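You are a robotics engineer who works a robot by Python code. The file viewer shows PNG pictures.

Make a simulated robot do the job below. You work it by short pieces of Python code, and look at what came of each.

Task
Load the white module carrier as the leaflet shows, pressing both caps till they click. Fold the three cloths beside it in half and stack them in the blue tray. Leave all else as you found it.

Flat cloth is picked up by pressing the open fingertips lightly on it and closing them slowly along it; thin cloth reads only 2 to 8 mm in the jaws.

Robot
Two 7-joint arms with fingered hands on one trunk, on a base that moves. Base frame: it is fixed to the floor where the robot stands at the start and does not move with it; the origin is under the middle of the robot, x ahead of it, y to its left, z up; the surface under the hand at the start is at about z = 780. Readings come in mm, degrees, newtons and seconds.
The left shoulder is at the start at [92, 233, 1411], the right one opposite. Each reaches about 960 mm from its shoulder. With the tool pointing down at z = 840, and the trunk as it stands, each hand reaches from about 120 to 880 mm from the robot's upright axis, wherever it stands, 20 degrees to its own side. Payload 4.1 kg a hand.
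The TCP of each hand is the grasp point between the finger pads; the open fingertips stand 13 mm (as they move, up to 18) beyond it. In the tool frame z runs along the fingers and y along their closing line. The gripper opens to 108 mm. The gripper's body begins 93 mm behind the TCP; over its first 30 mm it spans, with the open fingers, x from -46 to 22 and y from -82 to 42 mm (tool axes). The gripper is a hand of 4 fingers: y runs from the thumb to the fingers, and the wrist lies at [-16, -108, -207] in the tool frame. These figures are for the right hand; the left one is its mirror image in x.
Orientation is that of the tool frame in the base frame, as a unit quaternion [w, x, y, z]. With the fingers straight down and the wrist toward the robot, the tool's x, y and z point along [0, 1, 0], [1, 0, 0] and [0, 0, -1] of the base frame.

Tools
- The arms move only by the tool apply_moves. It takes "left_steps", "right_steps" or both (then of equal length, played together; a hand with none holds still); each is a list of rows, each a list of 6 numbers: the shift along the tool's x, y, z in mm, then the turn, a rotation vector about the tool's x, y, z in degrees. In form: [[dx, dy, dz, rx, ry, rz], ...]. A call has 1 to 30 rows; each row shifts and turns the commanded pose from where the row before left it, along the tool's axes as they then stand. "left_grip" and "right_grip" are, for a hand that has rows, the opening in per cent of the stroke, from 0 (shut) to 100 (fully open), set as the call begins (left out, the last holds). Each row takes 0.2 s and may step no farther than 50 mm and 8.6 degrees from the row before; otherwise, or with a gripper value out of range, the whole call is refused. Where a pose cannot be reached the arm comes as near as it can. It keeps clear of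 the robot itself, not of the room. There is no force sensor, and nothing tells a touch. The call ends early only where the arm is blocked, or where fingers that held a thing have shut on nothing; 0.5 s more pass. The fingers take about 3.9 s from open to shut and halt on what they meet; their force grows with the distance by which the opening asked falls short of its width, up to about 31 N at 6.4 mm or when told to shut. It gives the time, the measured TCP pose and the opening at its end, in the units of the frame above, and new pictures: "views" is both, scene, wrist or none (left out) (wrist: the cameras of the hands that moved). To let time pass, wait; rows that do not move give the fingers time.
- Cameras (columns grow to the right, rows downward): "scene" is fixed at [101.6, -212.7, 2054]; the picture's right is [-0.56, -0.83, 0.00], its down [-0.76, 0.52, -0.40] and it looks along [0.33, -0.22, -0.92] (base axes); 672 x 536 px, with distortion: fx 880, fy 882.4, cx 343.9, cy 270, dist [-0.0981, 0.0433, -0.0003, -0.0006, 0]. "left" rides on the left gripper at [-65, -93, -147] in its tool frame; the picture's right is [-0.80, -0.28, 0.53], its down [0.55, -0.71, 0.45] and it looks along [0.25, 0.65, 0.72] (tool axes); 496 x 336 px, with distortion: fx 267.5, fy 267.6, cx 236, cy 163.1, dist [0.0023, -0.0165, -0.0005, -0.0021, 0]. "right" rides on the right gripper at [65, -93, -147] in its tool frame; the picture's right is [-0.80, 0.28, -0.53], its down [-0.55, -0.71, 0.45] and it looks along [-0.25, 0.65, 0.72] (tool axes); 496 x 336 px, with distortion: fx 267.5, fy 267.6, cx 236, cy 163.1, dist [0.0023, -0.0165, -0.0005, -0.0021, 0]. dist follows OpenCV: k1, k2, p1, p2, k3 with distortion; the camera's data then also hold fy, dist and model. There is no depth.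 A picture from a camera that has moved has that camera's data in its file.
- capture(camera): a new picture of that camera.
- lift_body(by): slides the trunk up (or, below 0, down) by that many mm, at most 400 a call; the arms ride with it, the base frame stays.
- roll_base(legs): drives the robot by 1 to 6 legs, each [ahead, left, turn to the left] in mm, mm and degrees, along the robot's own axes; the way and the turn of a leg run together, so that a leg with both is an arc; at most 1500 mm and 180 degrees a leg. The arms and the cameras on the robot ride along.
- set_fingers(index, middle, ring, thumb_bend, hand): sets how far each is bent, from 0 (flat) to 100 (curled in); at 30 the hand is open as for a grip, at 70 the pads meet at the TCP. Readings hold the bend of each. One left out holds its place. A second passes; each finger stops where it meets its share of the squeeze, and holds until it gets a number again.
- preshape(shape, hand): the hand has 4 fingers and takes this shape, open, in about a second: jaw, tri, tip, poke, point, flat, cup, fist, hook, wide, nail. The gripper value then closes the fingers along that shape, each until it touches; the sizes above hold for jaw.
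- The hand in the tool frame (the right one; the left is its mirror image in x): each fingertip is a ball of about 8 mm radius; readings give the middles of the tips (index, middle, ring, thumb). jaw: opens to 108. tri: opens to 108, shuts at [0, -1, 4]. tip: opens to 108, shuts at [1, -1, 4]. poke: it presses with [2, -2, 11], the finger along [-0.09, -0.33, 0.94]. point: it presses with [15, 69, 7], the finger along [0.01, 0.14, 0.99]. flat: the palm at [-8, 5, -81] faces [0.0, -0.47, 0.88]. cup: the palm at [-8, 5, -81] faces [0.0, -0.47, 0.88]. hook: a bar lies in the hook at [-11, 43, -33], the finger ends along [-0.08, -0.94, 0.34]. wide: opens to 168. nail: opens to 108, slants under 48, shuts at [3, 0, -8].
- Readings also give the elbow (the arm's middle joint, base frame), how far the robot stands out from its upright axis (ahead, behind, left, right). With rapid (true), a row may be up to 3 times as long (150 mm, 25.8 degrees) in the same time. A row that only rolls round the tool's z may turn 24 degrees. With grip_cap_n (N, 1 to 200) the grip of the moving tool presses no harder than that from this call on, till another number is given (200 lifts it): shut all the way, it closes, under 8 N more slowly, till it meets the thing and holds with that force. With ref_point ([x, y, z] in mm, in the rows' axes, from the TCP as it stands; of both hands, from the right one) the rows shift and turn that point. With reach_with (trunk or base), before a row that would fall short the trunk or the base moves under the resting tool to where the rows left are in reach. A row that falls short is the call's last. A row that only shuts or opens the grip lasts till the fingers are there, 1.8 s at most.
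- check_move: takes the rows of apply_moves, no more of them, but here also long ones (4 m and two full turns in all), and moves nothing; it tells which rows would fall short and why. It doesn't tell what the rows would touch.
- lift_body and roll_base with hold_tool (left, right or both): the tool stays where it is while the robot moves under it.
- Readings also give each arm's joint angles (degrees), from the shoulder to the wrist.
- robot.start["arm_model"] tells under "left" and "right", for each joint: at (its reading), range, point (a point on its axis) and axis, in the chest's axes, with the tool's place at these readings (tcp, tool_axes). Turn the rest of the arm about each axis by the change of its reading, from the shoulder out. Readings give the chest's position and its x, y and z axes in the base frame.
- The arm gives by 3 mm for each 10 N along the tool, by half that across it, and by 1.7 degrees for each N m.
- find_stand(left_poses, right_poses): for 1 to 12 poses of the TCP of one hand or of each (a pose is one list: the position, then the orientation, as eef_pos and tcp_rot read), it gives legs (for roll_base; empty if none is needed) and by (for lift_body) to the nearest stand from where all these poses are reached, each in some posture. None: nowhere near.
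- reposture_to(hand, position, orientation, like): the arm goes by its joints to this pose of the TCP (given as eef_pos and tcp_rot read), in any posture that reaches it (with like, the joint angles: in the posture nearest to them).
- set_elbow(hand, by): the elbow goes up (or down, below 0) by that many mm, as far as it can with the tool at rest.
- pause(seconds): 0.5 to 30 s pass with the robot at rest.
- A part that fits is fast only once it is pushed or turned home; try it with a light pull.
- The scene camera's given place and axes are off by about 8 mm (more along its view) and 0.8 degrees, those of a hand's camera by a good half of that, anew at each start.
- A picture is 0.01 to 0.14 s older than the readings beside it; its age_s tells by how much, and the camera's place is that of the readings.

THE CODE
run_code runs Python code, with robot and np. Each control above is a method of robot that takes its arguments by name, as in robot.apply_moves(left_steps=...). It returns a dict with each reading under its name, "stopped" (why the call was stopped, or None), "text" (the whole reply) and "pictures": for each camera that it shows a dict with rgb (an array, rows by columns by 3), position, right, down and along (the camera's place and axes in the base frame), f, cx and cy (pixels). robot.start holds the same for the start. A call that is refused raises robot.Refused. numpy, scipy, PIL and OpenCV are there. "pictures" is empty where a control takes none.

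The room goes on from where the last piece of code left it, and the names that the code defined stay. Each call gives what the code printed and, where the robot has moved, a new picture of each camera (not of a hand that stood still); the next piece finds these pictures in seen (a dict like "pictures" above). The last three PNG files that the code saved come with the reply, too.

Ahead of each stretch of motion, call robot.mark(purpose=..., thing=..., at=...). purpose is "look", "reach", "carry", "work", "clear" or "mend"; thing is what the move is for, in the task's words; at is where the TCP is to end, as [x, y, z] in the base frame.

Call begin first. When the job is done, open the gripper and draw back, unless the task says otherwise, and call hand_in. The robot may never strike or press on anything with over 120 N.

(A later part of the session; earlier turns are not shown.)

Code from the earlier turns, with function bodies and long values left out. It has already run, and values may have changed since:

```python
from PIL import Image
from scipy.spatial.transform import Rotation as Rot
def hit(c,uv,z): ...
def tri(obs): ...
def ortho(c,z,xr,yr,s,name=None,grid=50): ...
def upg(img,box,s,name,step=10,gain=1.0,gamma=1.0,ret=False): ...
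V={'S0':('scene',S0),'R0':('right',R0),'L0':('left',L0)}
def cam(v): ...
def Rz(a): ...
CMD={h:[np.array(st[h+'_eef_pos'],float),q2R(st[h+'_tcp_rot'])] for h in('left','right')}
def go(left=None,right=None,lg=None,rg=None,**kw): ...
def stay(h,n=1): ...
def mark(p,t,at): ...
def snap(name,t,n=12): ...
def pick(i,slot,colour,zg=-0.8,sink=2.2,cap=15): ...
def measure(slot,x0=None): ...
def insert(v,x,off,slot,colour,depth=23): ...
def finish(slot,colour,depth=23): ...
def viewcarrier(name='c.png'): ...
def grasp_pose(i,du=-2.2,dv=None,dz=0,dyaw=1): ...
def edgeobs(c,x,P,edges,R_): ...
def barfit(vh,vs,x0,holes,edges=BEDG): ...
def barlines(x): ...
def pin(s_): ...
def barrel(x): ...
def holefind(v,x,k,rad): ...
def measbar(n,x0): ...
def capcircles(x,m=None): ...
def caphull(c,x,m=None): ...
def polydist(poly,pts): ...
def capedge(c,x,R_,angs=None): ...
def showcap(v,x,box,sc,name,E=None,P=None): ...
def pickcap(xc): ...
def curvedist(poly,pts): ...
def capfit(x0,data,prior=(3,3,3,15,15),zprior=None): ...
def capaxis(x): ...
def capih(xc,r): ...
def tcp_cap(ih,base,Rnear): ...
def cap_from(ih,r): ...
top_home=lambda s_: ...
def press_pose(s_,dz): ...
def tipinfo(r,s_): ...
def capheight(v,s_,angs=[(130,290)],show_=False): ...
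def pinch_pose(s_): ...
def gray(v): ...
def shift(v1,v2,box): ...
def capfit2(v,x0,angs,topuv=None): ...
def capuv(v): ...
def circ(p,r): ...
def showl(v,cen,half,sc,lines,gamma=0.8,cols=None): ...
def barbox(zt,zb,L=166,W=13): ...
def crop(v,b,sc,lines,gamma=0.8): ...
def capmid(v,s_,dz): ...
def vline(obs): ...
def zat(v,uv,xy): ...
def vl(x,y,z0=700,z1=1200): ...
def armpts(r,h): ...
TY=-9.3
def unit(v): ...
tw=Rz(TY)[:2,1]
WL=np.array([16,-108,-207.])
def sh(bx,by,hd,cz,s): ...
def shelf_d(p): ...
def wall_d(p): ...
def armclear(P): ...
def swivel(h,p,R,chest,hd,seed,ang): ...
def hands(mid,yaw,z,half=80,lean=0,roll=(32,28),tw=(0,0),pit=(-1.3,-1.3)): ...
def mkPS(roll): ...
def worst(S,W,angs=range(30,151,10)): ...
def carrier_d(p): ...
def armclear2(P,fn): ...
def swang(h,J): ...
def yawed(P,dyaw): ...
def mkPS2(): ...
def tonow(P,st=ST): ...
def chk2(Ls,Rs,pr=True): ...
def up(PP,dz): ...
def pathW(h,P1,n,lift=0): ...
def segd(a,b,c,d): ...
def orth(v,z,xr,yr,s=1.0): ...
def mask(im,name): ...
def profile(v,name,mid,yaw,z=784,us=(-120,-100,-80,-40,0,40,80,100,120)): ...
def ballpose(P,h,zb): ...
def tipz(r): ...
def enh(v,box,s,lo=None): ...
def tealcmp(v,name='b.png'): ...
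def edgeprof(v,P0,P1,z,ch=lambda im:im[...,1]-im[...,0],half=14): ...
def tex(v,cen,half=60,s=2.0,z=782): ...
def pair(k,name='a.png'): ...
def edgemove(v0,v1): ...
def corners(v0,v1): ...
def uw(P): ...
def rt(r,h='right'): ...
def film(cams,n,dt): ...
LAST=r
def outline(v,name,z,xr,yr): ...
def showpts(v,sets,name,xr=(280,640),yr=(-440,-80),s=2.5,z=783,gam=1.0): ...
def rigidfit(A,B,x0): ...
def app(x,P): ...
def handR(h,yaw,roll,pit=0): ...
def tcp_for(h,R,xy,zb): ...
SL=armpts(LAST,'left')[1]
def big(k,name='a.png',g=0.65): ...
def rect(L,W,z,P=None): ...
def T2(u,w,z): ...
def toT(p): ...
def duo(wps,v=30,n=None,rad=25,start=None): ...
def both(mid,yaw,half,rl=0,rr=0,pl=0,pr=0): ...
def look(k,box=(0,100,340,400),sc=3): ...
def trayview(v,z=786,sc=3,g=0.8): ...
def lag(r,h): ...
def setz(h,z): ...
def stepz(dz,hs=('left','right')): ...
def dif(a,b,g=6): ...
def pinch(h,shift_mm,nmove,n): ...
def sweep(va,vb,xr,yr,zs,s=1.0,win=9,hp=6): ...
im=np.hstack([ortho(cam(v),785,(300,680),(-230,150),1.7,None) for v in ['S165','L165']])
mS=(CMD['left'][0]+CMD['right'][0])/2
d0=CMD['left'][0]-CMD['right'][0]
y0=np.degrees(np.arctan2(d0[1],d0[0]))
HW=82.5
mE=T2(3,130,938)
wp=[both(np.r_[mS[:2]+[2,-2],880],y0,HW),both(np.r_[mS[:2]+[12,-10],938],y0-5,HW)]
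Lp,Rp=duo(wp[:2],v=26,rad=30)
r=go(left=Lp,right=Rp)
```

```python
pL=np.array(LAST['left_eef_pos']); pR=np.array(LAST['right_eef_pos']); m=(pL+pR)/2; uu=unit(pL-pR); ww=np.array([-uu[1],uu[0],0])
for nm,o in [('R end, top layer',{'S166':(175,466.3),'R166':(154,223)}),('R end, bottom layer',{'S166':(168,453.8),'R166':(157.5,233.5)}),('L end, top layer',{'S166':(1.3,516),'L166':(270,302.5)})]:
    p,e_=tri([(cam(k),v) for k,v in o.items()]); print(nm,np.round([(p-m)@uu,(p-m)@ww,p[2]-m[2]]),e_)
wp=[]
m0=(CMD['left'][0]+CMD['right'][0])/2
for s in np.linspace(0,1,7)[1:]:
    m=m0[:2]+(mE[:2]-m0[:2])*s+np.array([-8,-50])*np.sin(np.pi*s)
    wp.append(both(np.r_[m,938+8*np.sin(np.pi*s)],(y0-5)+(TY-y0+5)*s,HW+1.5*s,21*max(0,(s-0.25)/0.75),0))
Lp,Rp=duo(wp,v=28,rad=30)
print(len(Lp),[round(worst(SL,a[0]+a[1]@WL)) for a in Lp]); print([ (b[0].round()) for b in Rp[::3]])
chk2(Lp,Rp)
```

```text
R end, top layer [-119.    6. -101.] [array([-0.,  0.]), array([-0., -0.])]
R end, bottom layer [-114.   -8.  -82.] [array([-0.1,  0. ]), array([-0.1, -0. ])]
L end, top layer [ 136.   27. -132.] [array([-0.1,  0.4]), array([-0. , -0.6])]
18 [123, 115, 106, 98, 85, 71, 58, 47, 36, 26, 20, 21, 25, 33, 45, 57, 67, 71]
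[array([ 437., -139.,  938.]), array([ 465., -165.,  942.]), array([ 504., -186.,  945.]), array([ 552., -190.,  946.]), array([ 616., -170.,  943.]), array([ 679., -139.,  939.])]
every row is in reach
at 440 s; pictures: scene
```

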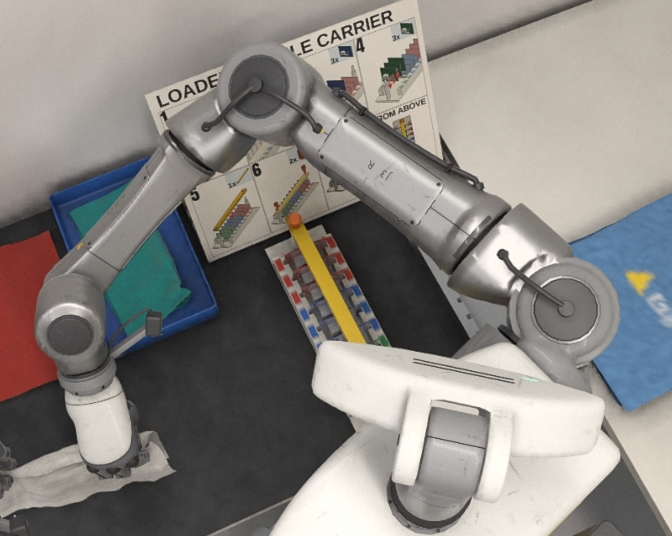

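```python
def bothl(mid,yaw,half,rl=0,lean=0,rr=0,leanR=None):
    (pl,RL),(pr,RR)=both(mid,yaw,half,rl,rr); u=Rz(yaw)[:,0]
    Q=lambda a: Rot.from_rotvec(-u*np.radians(a)).as_matrix()   # a>0: top of the hand goes to the left
    return (pl,Q(lean)@RL),(pr,Q(lean if leanR is None else leanR)@RR)
LE0=np.array([681,-368,780.]); LE1=np.array([826,-393,1045.]); lw=np.r_[-tw,0]
def leaf_d(p):
    a=unit(LE1-LE0); d=p-LE0; s=np.clip(d@a,0,np.linalg.norm(LE1-LE0)); b=unit(lw-a*(lw@a)); t=np.clip(d@b,0,400)
    return np.linalg.norm(d-s*a-t*b)
def handsph(h):
    m=1 if h=='left' else -1; S=[]
    for x in (-10,10,30):
        S+=[((m*x,8,4),9),((m*x,23,-18),11),((m*x,36,-50),13),((m*x,30,-100),15)]
    S+=[((0,-9,3),9),((m*5,-30,-30),14),((m*8,-50,-70),22),((m*12,-30,-120),45),((m*16,-70,-160),45),((m*16,-108,-207),52),((-m*65,-93,-147),24)]
    return S
def leafclear(h,p,R): return min(leaf_d(p+R@np.array(c,float))-r_ for c,r_ in handsph(h))
mE=T2(3,-62,938); wp=[]
for s in np.linspace(0,1,8)[1:]:
    m=m0[:2]+(mE[:2]-m0[:2])*s+np.array([8,14])*np.sin(np.pi*s)
    wp.append(bothl(np.r_[m,938+20*np.sin(np.pi*s)**0.7],(y0-5)+(TY-y0+5)*min(1,s/0.86),HW+1.5*s,23*max(0,(s-0.25)/0.75),20*max(0,(s-0.5)/0.5)))
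Lp,Rp=duo(wp,v=28,rad=30)
HW2=HW+1.5
layw=[bothl(T2(3,w_,z_),TY,HW2,23,20) for w_,z_ in [(-62,905),(-38,890),(0,853),(22,828),(34,816)]]
L2,R2=duo(layw,v=30,start=(Lp[-1],Rp[-1]))
for a,b in list(zip(Lp,Rp))+list(zip(L2,R2)):
    w=a[0]+a[1]@WL; print(a[0].round(),b[0].round(),round(np.linalg.norm(a[0]-b[0])),w.round(),round(np.linalg.norm(w-SL)),'shelf',round(worst(SL,w)),'leaflet',round(leafclear('left',*a)),round(leafclear('right',*b)))
chk2(Lp+L2,Rp+R2)
```

```text
[505.  12. 939.] [ 437. -138.  939.] 165 [ 413.   71. 1146.] 327 shelf 122 leaflet 418 318
[518.   2. 942.] [ 443. -144.  942.] 164 [ 429.   66. 1149.] 337 shelf 114 leaflet 404 310
[539. -12. 946.] [ 453. -152.  946.] 164 [ 455.   58. 1153.] 353 shelf 103 leaflet 383 298
[561. -29. 949.] [ 463. -161.  949.] 165 [ 483.   48. 1156.] 372 shelf 97 leaflet 360 285
[583. -46. 952.] [ 474. -170.  952.] 165 [ 511.   36. 1159.] 390 shelf 84 leaflet 336 274
[604. -64. 954.] [ 485. -178.  954.] 165 [ 538.   23. 1161.] 410 shelf 71 leaflet 313 263
[624. -82. 955.] [ 496. -187.  955.] 165 [ 563.    7. 1163.] 428 shelf 60 leaflet 289 252
[ 644. -102.  956.] [ 508. -195.  956.] 165 [ 585.  -11. 1164.] 445 shelf 50 leaflet 264 243
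[ 663. -122.  957.] [ 519. -203.  957.] 165 [ 607.  -29. 1165.] 462 shelf 40 leaflet 240 234
[ 682. -142.  958.] [ 532. -212.  958.] 165 [ 627.  -44. 1163.] 478 shelf 33 leaflet 217 229
[ 700. -164.  958.] [ 544. -220.  958.] 166 [ 646.  -60. 1161.] 496 shelf 31 leaflet 194 224
[ 717. -185.  957.] [ 556. -229.  957.] 166 [ 665.  -75. 1157.] 513 shelf 32 leaflet 170 217
[ 733. -208.  956.] [ 570. -238.  956.] 166 [ 684.  -87. 1151.] 532 shelf 34 leaflet 147 207
[ 748. -231.  955.] [ 583. -247.  955.] 166 [ 703. -100. 1144.] 551 shelf 38 leaflet 123 191
[ 763. -254.  953.] [ 597. -256.  953.] 166 [ 723. -113. 1136.] 572 shelf 46 leaflet 99 173
[ 777. -278.  951.] [ 611. -266.  951.] 166 [ 743. -127. 1127.] 594 shelf 57 leaflet 75 154
[ 792. -301.  948.] [ 626. -279.  948.] 167 [ 766. -141. 1117.] 618 shelf 75 leaflet 53 133
[ 806. -322.  944.] [ 641. -295.  944.] 168 [ 775. -154. 1104.] 631 shelf 90 leaflet 36 111
[ 818. -336.  941.] [ 652. -309.  941.] 168 [ 783. -163. 1095.] 641 shelf 102 leaflet 24 93
[ 825. -345.  939.] [ 659. -318.  939.] 168 [ 788. -169. 1088.] 647 shelf 111 leaflet 15 82
[ 827. -348.  938.] [ 662. -321.  938.] 168 [ 789. -171. 1086.] 650 shelf 114 leaflet 12 78
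[ 827. -348.  931.] [ 662. -321.  931.] 168 [ 789. -171. 1079.] 651 shelf 116 leaflet 12 75
[ 827. -348.  914.] [ 662. -320.  914.] 168 [ 789. -170. 1062.] 656 shelf 120 leaflet 13 69
[ 830. -334.  896.] [ 664. -307.  896.] 168 [ 792. -157. 1044.] 662 shelf 120 leaflet 29 73
[ 833. -313.  879.] [ 667. -286.  879.] 168 [ 795. -136. 1027.] 669 shelf 118 leaflet 52 86
[ 836. -293.  859.] [ 670. -266.  859.] 168 [ 798. -116. 1007.] 678 shelf 120 leaflet 74 97
[ 839. -276.  841.] [ 673. -249.  841.] 168 [801. -99. 989.] 688 shelf 124 leaflet 94 105
[ 841. -264.  827.] [ 675. -237.  827.] 168 [803. -87. 975.] 695 shelf 125 leaflet 108 110
[ 842. -256.  819.] [ 677. -229.  819.] 168 [804. -79. 967.] 700 shelf 125 leaflet 116 115
[ 843. -253.  816.] [ 677. -226.  816.] 168 [805. -76. 964.] 701 shelf 125 leaflet 120 116
every row is in reach
at 440 s; pictures: scene
```

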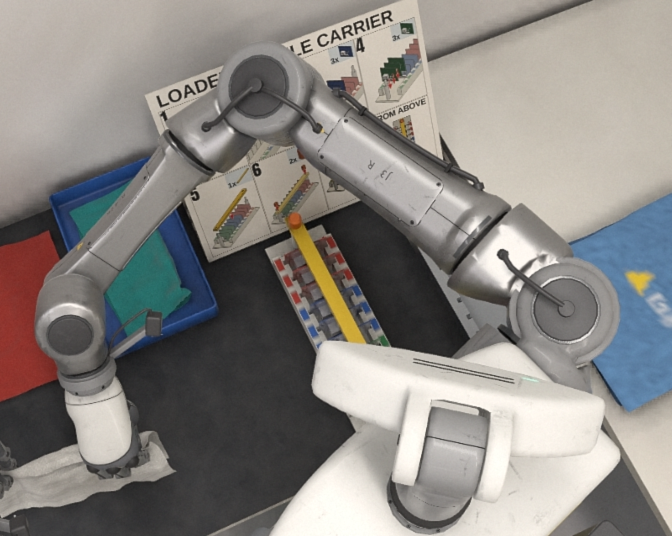

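```python
mE=T2(3,-50,934); wp=[]
for s in np.linspace(0,1,8)[1:]:
    m=m0[:2]+(mE[:2]-m0[:2])*s+np.array([8,8])*np.sin(np.pi*s)
    wp.append(bothl(np.r_[m,938-4*s+20*abs(np.sin(np.pi*s))**0.7],(y0-5)+(TY-y0+5)*min(1,s/0.86),HW+1.5*s,23*max(0,(s-0.25)/0.75),20*max(0,(s-0.5)/0.5)))
Lp,Rp=duo(wp,v=28,rad=30)
print(min(round(worst(SL,a[0]+a[1]@WL)) for a in Lp))
mark('carry','white cloth',Rp[-1][0])
r=go(left=Lp,right=Rp)
look(167)
print(r['left_elbow'],r['right_elbow'])
```

```text
31
left t 445.8 pos [ 829.6 -336.5  932.6] err [ 0.32 -0.35 -1.4 ] roterr [ 0.11 -0.07  0.39] w 0.0 q [ 73.  32. -69.  74. 125. -40. -81.]
right t 445.8 pos [ 663.7 -309.1  933.4] err [ 0.22 -0.1  -0.6 ] roterr [-0.36 -0.15 -0.31] w 0.0 q [ 113.   33. -132.   92.  -39.   26.  147.]
[508.0, 25.0, 1158.0] [577.0, -575.0, 1391.0]
at 446 s; pictures: scene, right, left, s.png, a.png
```

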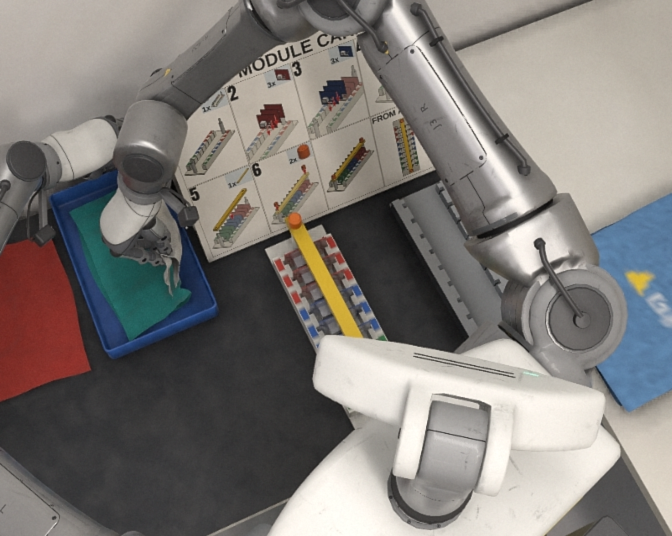

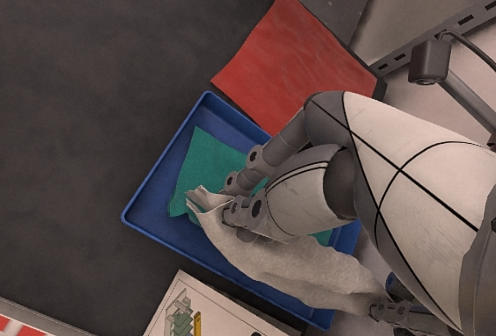

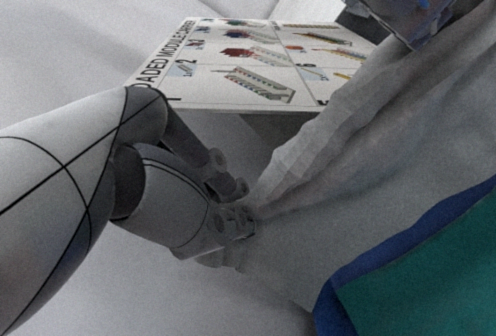

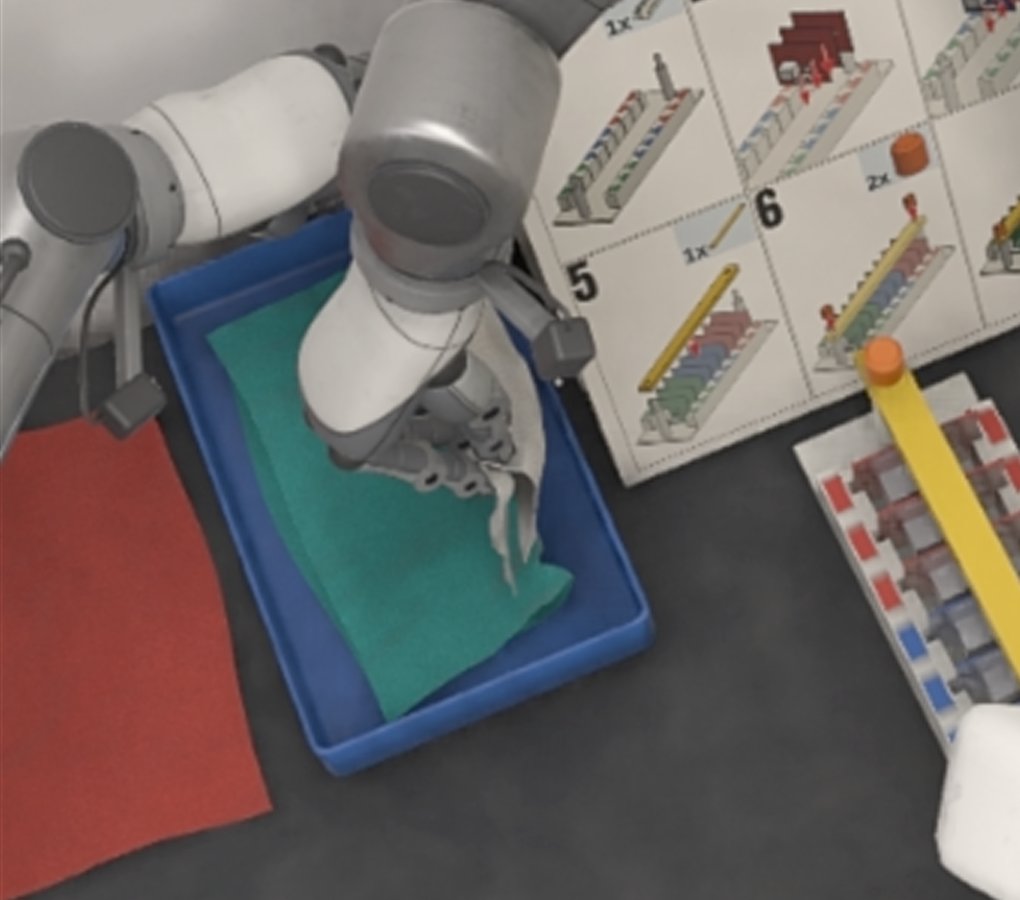

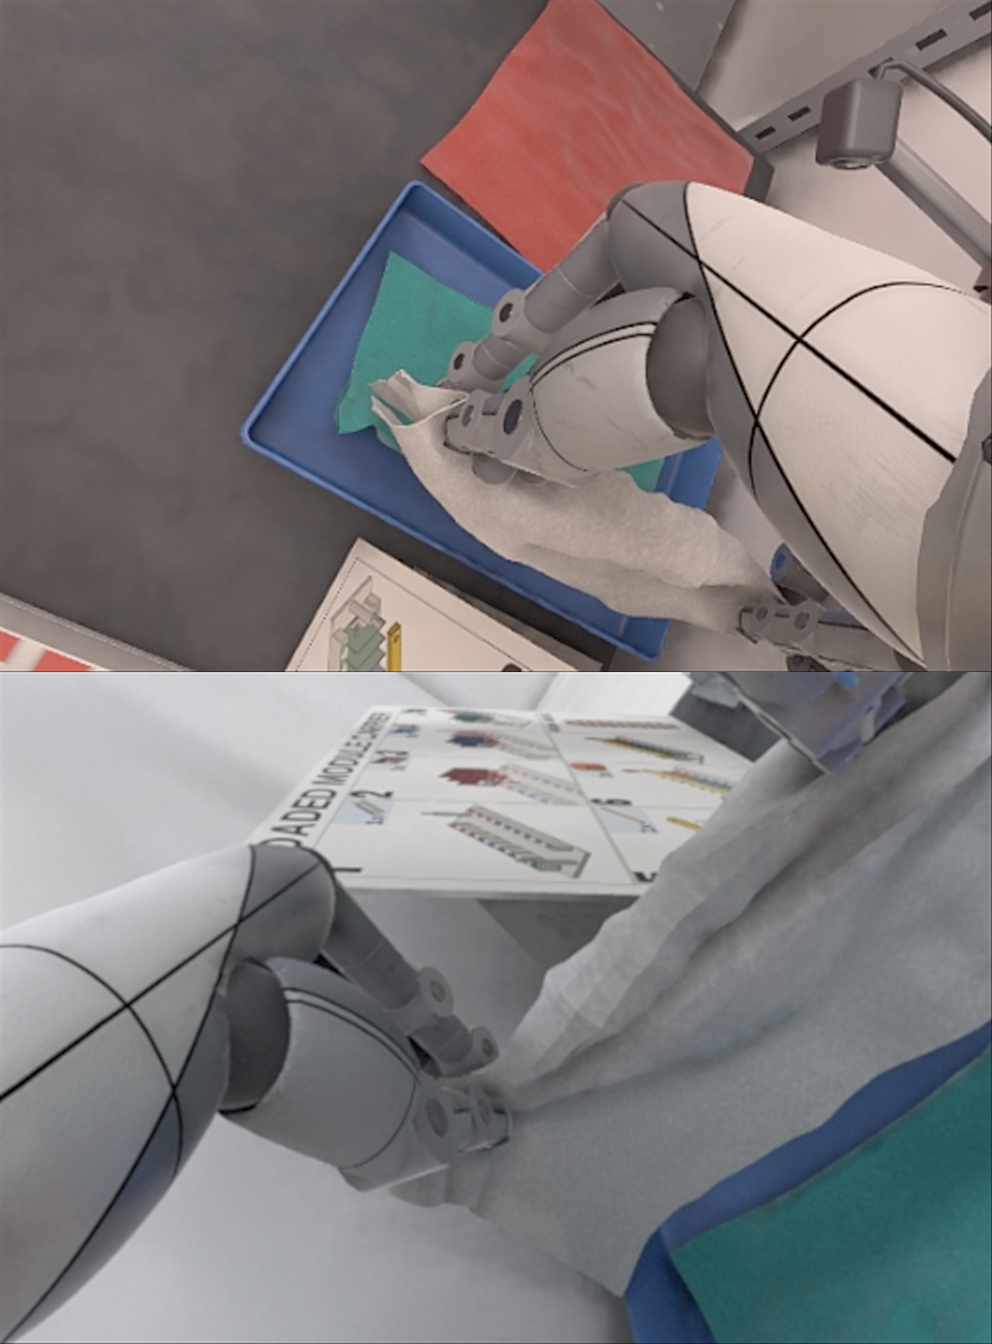

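```python
for nm,o in [('near, left layer',{'S167':(171.7,298.3),'R167':(185,192)}),('near, right layer',{'S167':(175.3,287),'R167':(186,201.5)})]:
    p,e_=tri([(cam(k),v) for k,v in o.items()]); print(nm,toT(p).round(),p[2].round(),e_)
pl=np.array(LAST['left_eef_pos'])
for nm,uv in [('far corner',(313,312)),('edge',(335,271)),('edge2',(400,229)),('edge3',(450,192)),('edge4',(490,177))]:
    print(nm,[ (z,toT(hit(cam('L167'),uv,z)).round().tolist(),round(np.linalg.norm(hit(cam('L167'),uv,z)-pl))) for z in (850,840,830,820)])
```

```text
near, left layer [-100.  -32.] 807.0 [array([-0.1, -0. ]), array([-0.1,  0.1])]
near, right layer [-98. -44.] 835.0 [array([0.4, 0.1]), array([ 0.6, -0.3])]
far corner [(850, [114.0, -17.0], 93), (840, [123.0, -23.0], 103), (830, [132.0, -29.0], 114), (820, [142.0, -35.0], 126)]
edge [(850, [84.0, -35.0], 84), (840, [92.0, -42.0], 93), (830, [99.0, -49.0], 103), (820, [106.0, -56.0], 114)]
edge2 [(850, [28.0, -34.0], 103), (840, [32.0, -41.0], 108), (830, [36.0, -48.0], 115), (820, [39.0, -55.0], 122)]
edge3 [(850, [-7.0, -35.0], 126), (840, [-5.0, -42.0], 131), (830, [-4.0, -49.0], 137), (820, [-2.0, -56.0], 144)]
edge4 [(850, [-25.0, -29.0], 141), (840, [-25.0, -36.0], 146), (830, [-25.0, -43.0], 152), (820, [-24.0, -49.0], 159)]
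at 446 s; pictures: none, as the robot has not moved
```

```python
layw=[bothl(T2(2,w_,z_),TY,HW2,23,20) for w_,z_ in [(-61,918),(-61,897),(-34,885),(0,853),(20,832),(31,823)]]
L2,R2=duo(layw,v=12,rad=10); print(len(L2))
mark('carry','white cloth',R2[-1][0])
r=go(left=L2,right=R2)
look(168)
```

```text
17
left t 450.0 pos [ 841.6 -255.7  821.2] err [ 0.22  0.36 -1.8 ] roterr [ 0.11 -0.07  0.39] w 0.0 q [  63.   28.  -61.   54.  128.  -52. -102.]
right t 450.0 pos [ 675.  -227.9  822.6] err [-0.59  1.01 -0.4 ] roterr [-0.25 -0.16 -0.31] w 0.0 q [ 101.   17. -132.   74.  -35.   24.  146.]
at 450 s; pictures: scene, right, left, s.png, a.png
```

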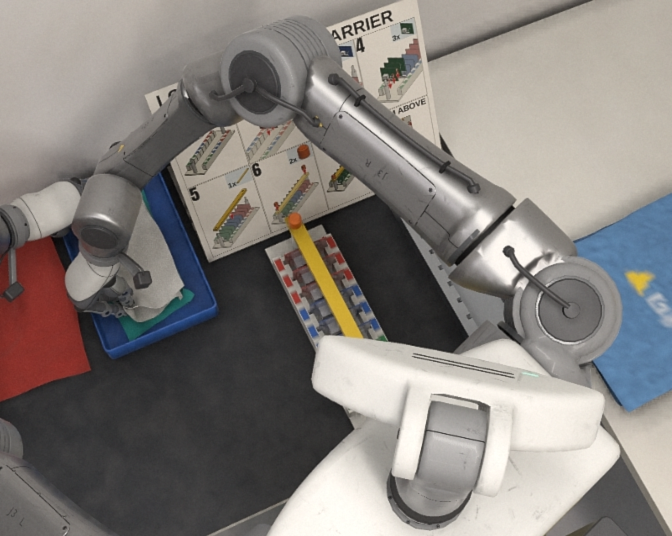

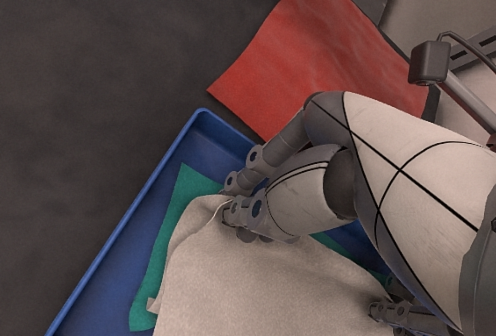

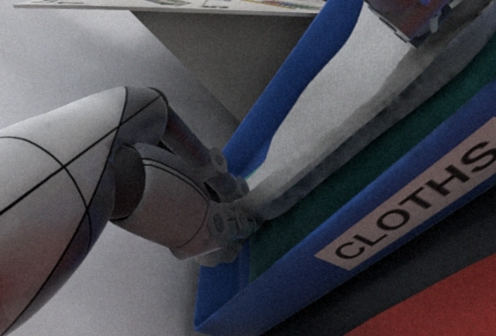

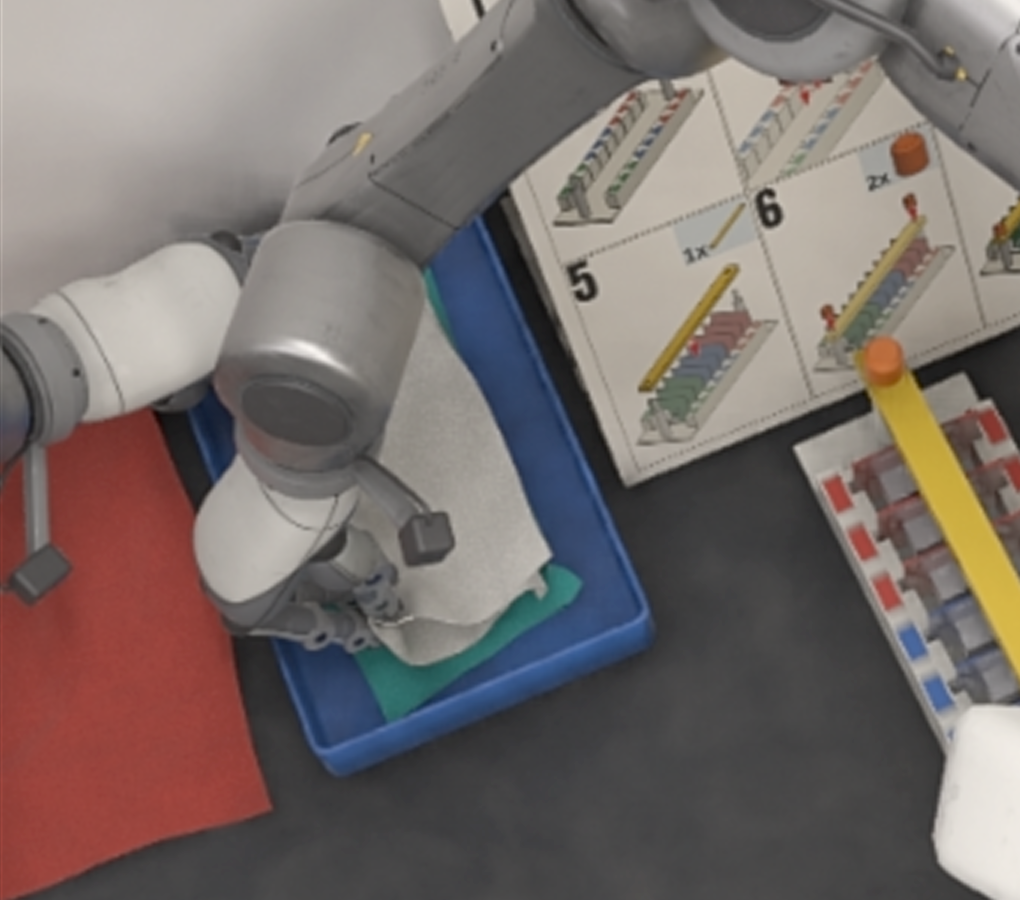

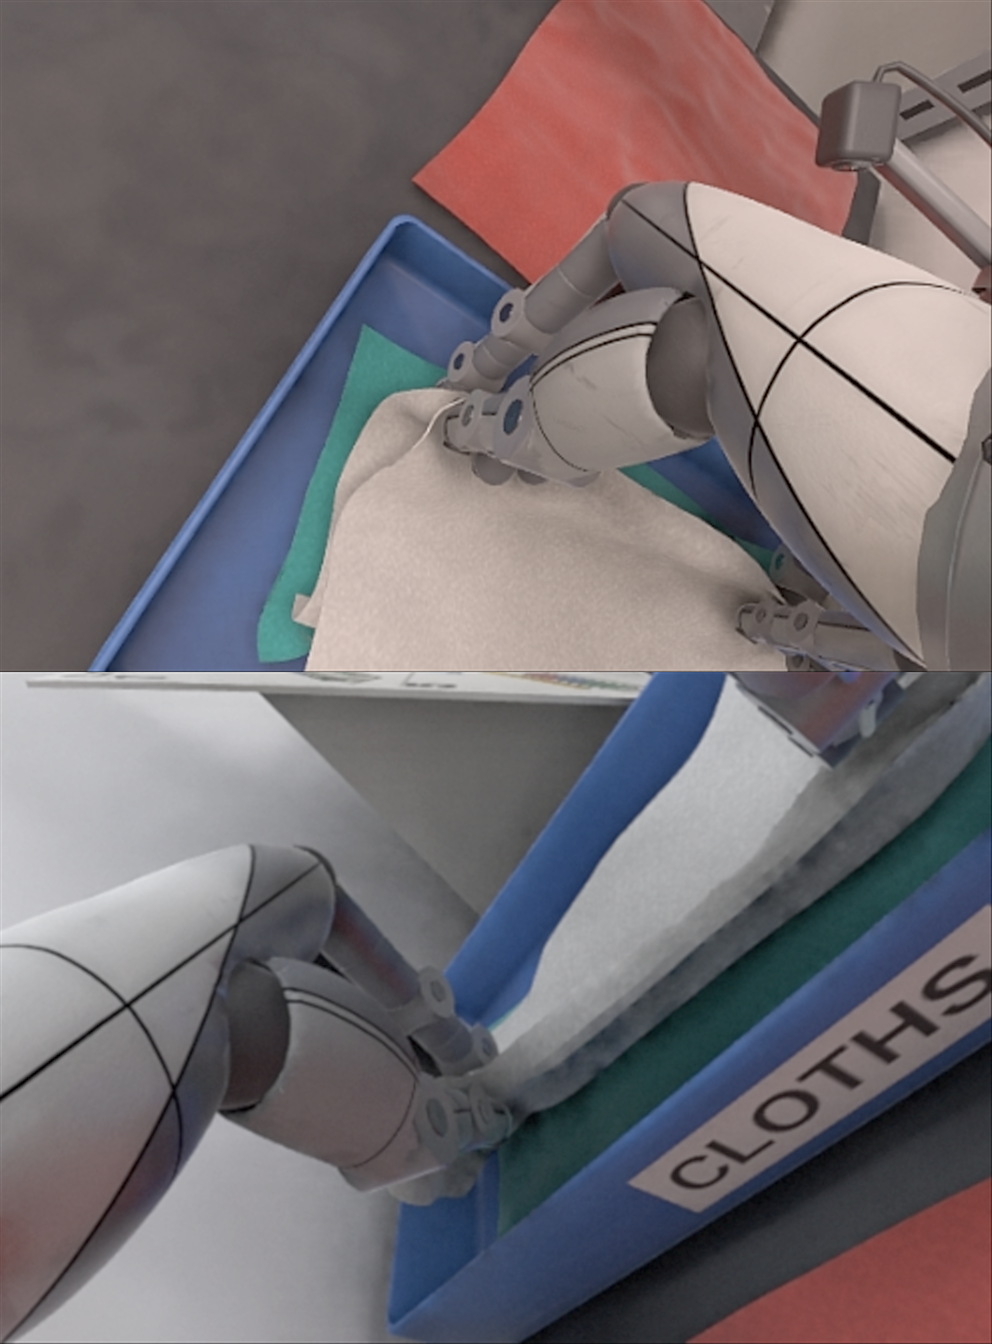

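```python
snap('S168','scene',40); snap('R168','right',30)
Image.fromarray(np.hstack([trayview(v,z=795,sc=2.5) for v in ['S168','R168','L168']])).save('b.png')
a=upg(V['S168'][1]['rgb'],np.array([110,255,210,345]),8,None,0,ret=True,gamma=1.0)
b=upg(V['R168'][1]['rgb'],np.array([120,156,300,336]),4,None,0,ret=True,gamma=1.3)
Image.fromarray(np.hstack([a,b])).save('a.png')
p,e_=tri([(cam('S168'),(537/3,100+597/3)),(cam('R168'),(147,310))]); print(toT(p),p[2],e_)
```

```text
[-105.83  -44.1 ] 813.2249704877827 [array([ 0.6, -2.2]), array([-1.8, -5.7])]
at 450 s; pictures: b.png, a.png
```

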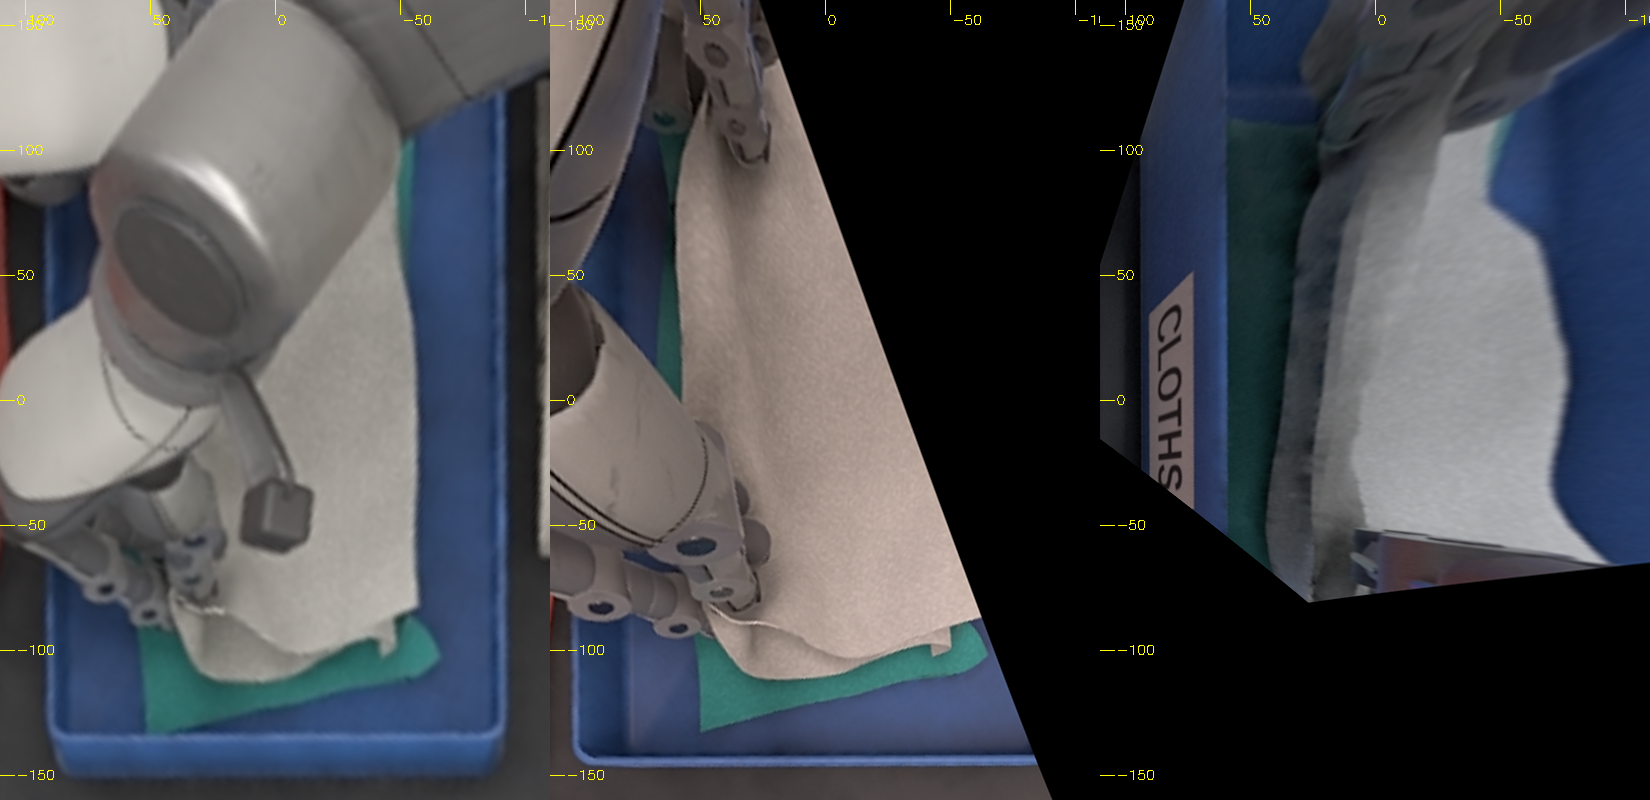

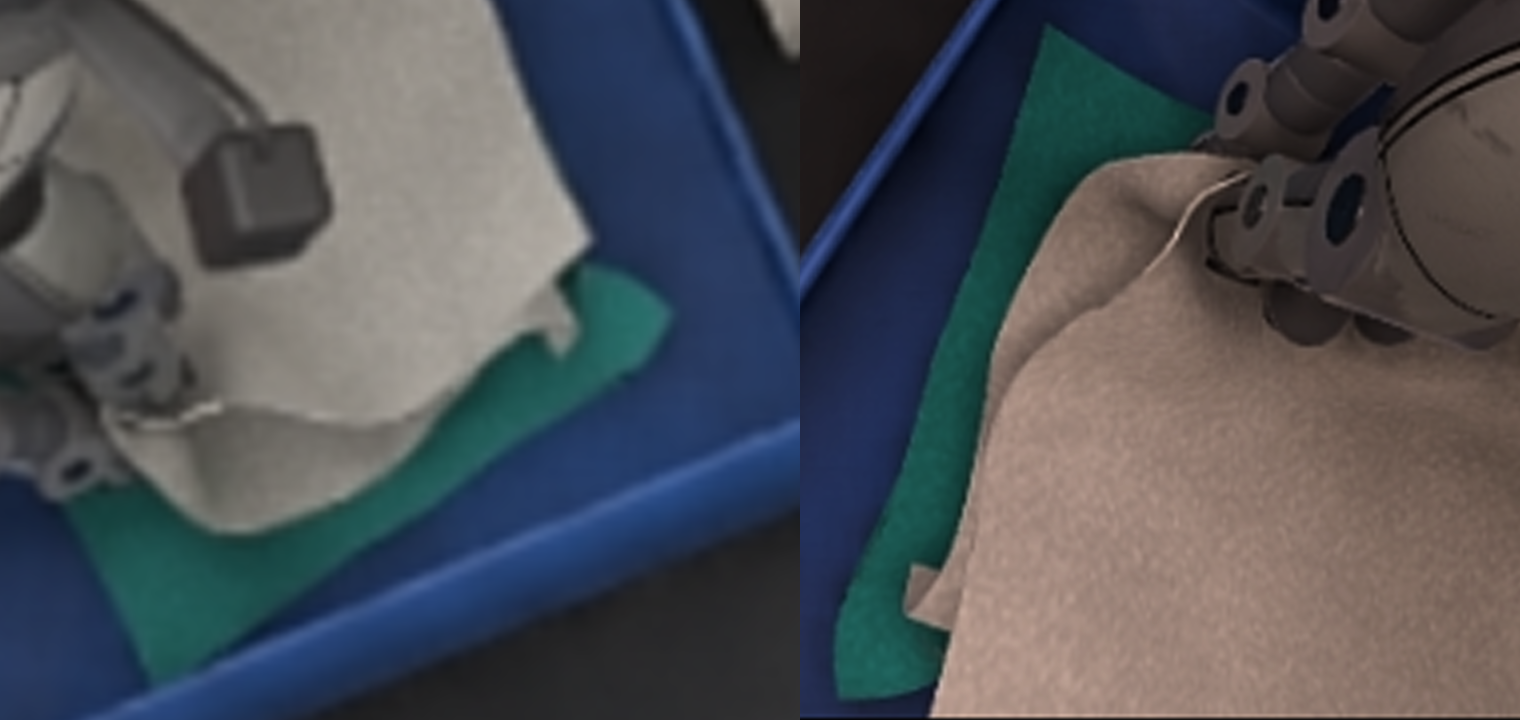

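```python
L2,R2=duo([bothl(T2(0,34,818),TY,HW2+1,23,20)],n=2)
r=go(left=L2,right=R2)
rel=[bothl(T2(0,42,823),TY,HW2+2,23,20),bothl(T2(0,58,840),TY,HW2+5,23,20),bothl(T2(-5,74,868),TY,HW2+6,23,16),bothl(T2(-25,95,925),TY,HW2+8,21,4)]
L3,R3=duo(rel[:2],n=4,rad=6); L4,R4=duo(rel[2:],v=30,rad=15,start=rel[1])
print([round(worst(SL,a[0]+a[1]@WL)) for a in L4])
mark('clear','white cloth',R4[-1][0])
r=go(left=stay('left',4)+L3+L4,right=stay('right',4)+R3+R4,lg=24,rg=24)
look(169)
Image.fromarray(np.hstack([trayview(v,z=797,sc=2.5) for v in ['S169','R169','L169']])).save('b.png')
```

```text
left t 450.9 pos [ 840.8 -252.3  817. ] err [-0.08  0.63 -1.  ] roterr [ 0.11 -0.07  0.39] w 0.0 q [  62.   27.  -60.   54.  128.  -52. -103.]
right t 450.9 pos [ 672.6 -224.8  817.5] err [-0.51  0.66 -0.5 ] roterr [-0.25 -0.16 -0.31] w 0.0 q [ 101.   16. -133.   74.  -35.   24.  146.]
[101, 90, 76, 67, 63, 62]
left t 454.9 pos [ 833.1 -188.7  923.9] err [ 0.13  1.13 -1.1 ] roterr [-0.15  0.03  0.17] w 26.2 q [ 75.  43. -73.  76. 119. -49. -80.]
right t 454.9 pos [ 651.1 -159.9  924.3] err [-0.29  0.19 -0.7 ] roterr [ 0.26 -0.01 -0.23] w 27.7 q [ 107.   23. -124.   85.  -35.   14.  148.]
at 455 s; pictures: scene, right, left, s.png, a.png, b.png
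```

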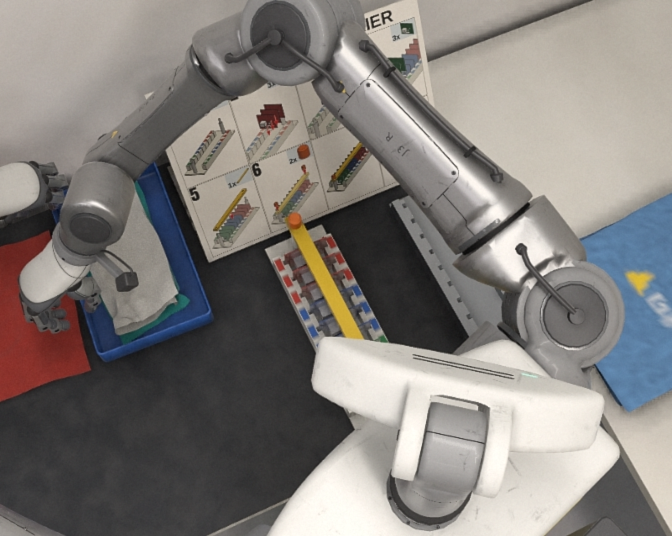

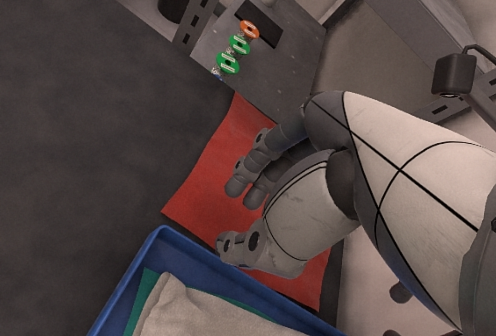

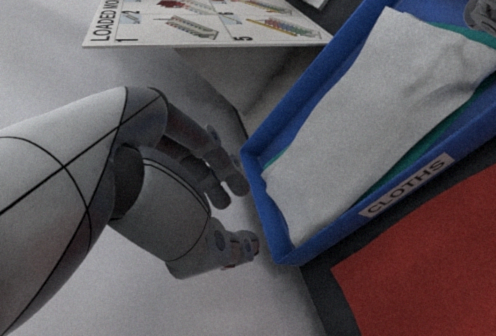

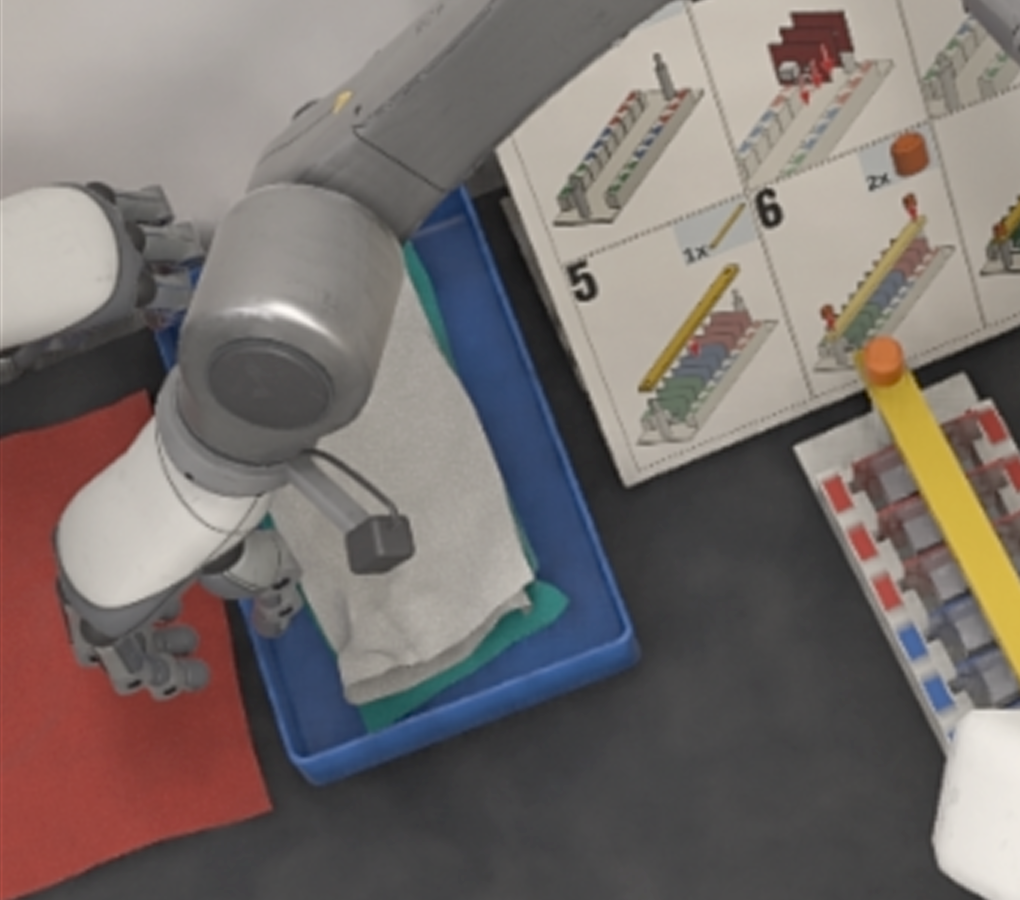

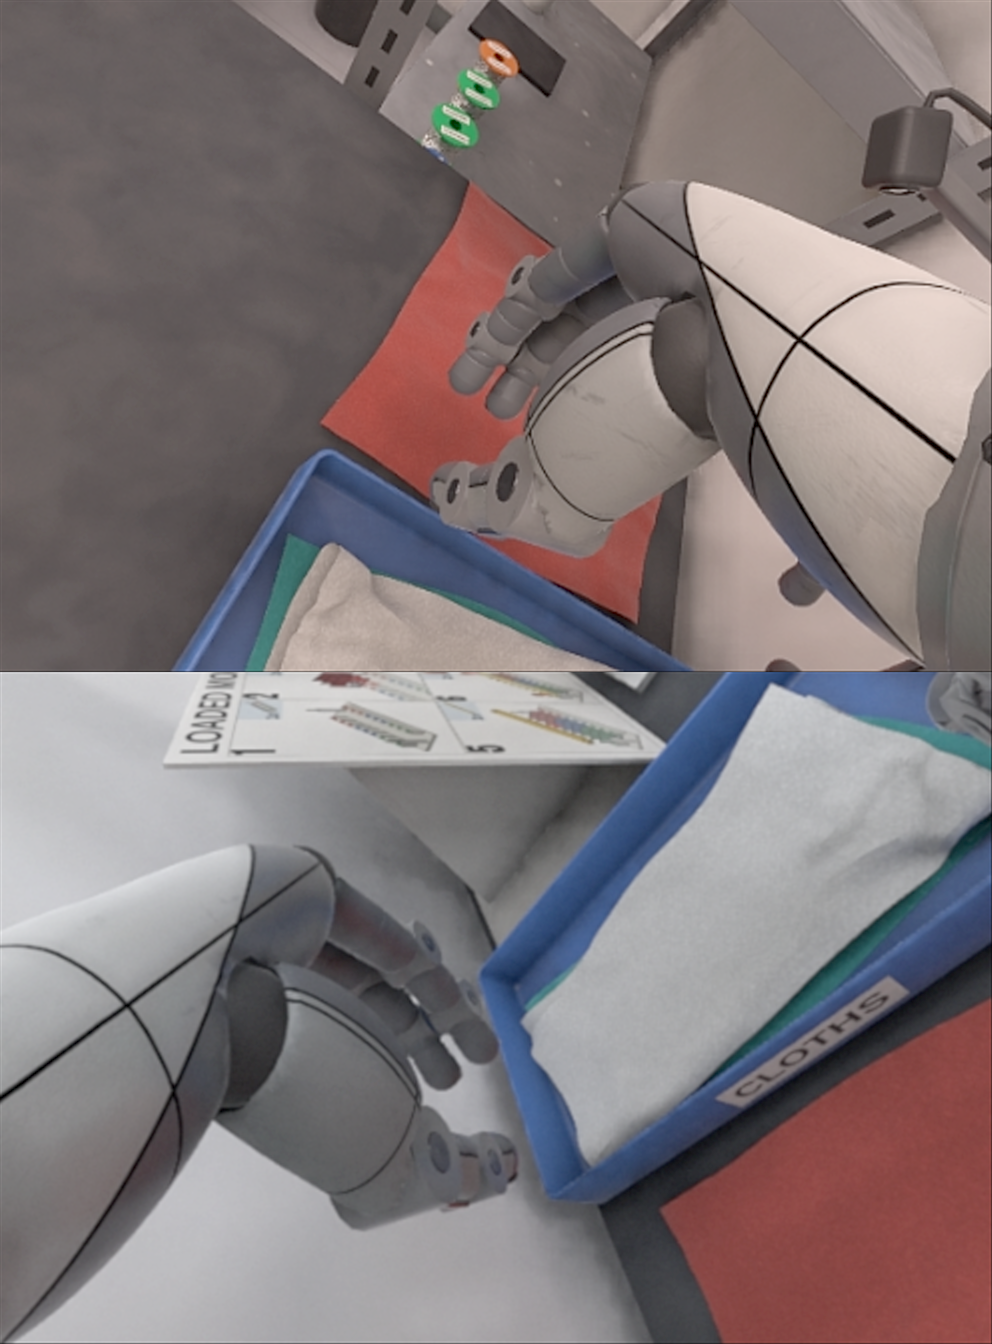

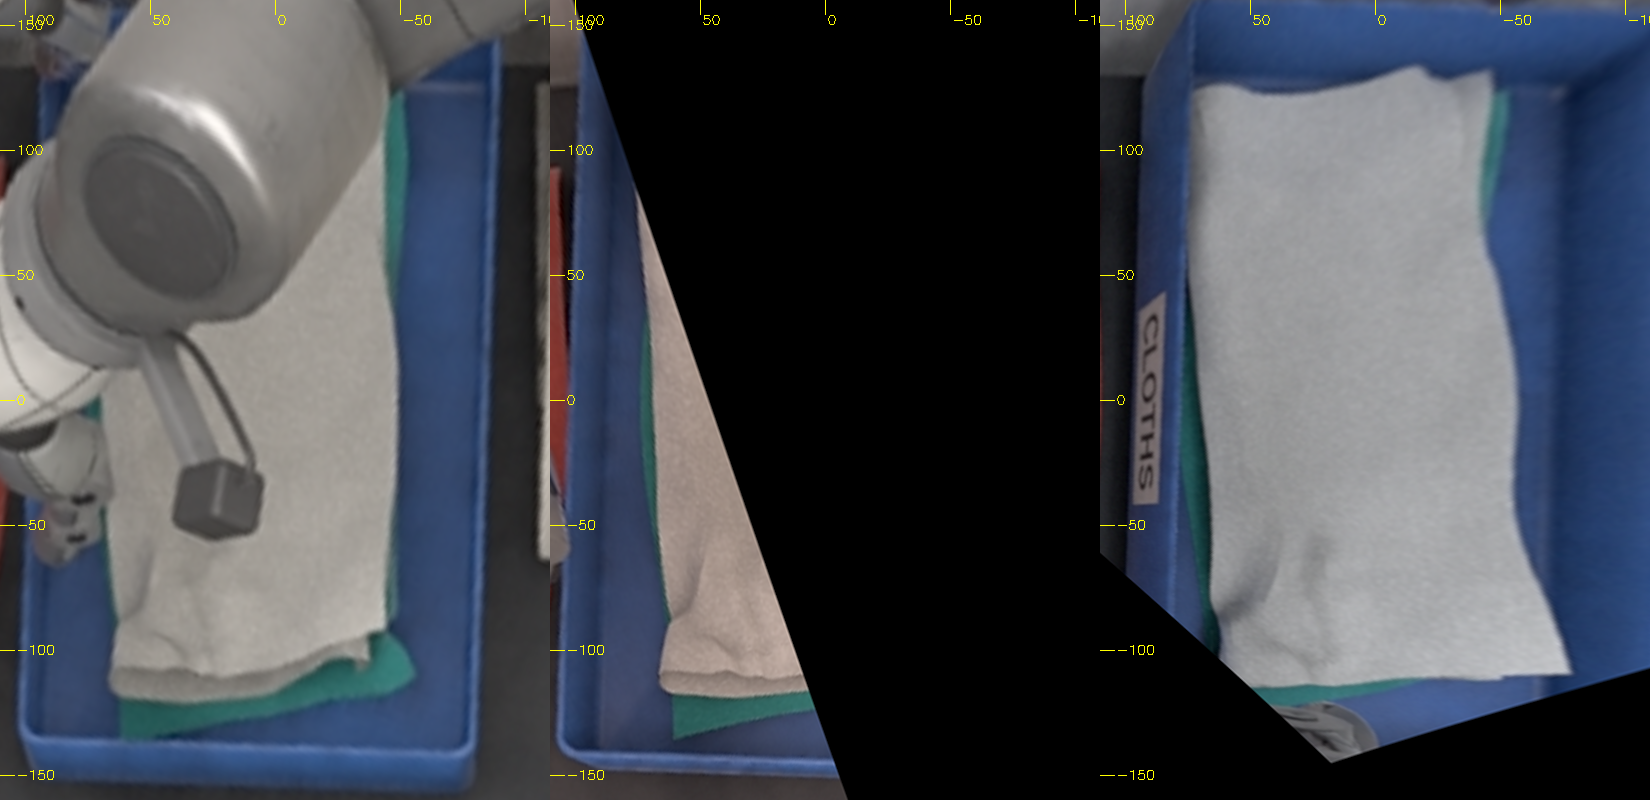

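```python
snap('S169','scene',40)
def toTray(P): return P
c=cam('S169'); c0=cam('S168')
# outer rim corners, picked in the 3x crops
for nm,a,b in [('near left',(325,752),(306,762)),('near right',(650,617),(632,632))]:
    print(nm,toT(hit(c0,(a[0]/3,a[1]/3+100),816)).round(1),toT(hit(c,(b[0]/3,b[1]/3+100),816)).round(1))
Image.fromarray(np.hstack([trayview(v,z=816,sc=2.5) for v in ['S144','S169','L169']])).save('b.png')
p,e_=tri([(c,(533/3,100+578/3)),(cam('L169'),(385.5,6.5))]); print('white top near corner',toT(p),p[2],e_)
im=np.hstack([ortho(cam(v),782.5,(590,950),(-220,140),1.5,None) for v in ['R167','R169','L166']]); Image.fromarray(im).save('a.png')
```

```text
near left [-143.5   83.2] [-144.5   93.5]
near right [-143.9  -90.2] [-147.6  -79. ]
white top near corner [-102.15  -44.31] 824.0018237160776 [array([ 0.1, -0.6]), array([ 1.1, -0.4])]
at 455 s; pictures: b.png, a.png
```

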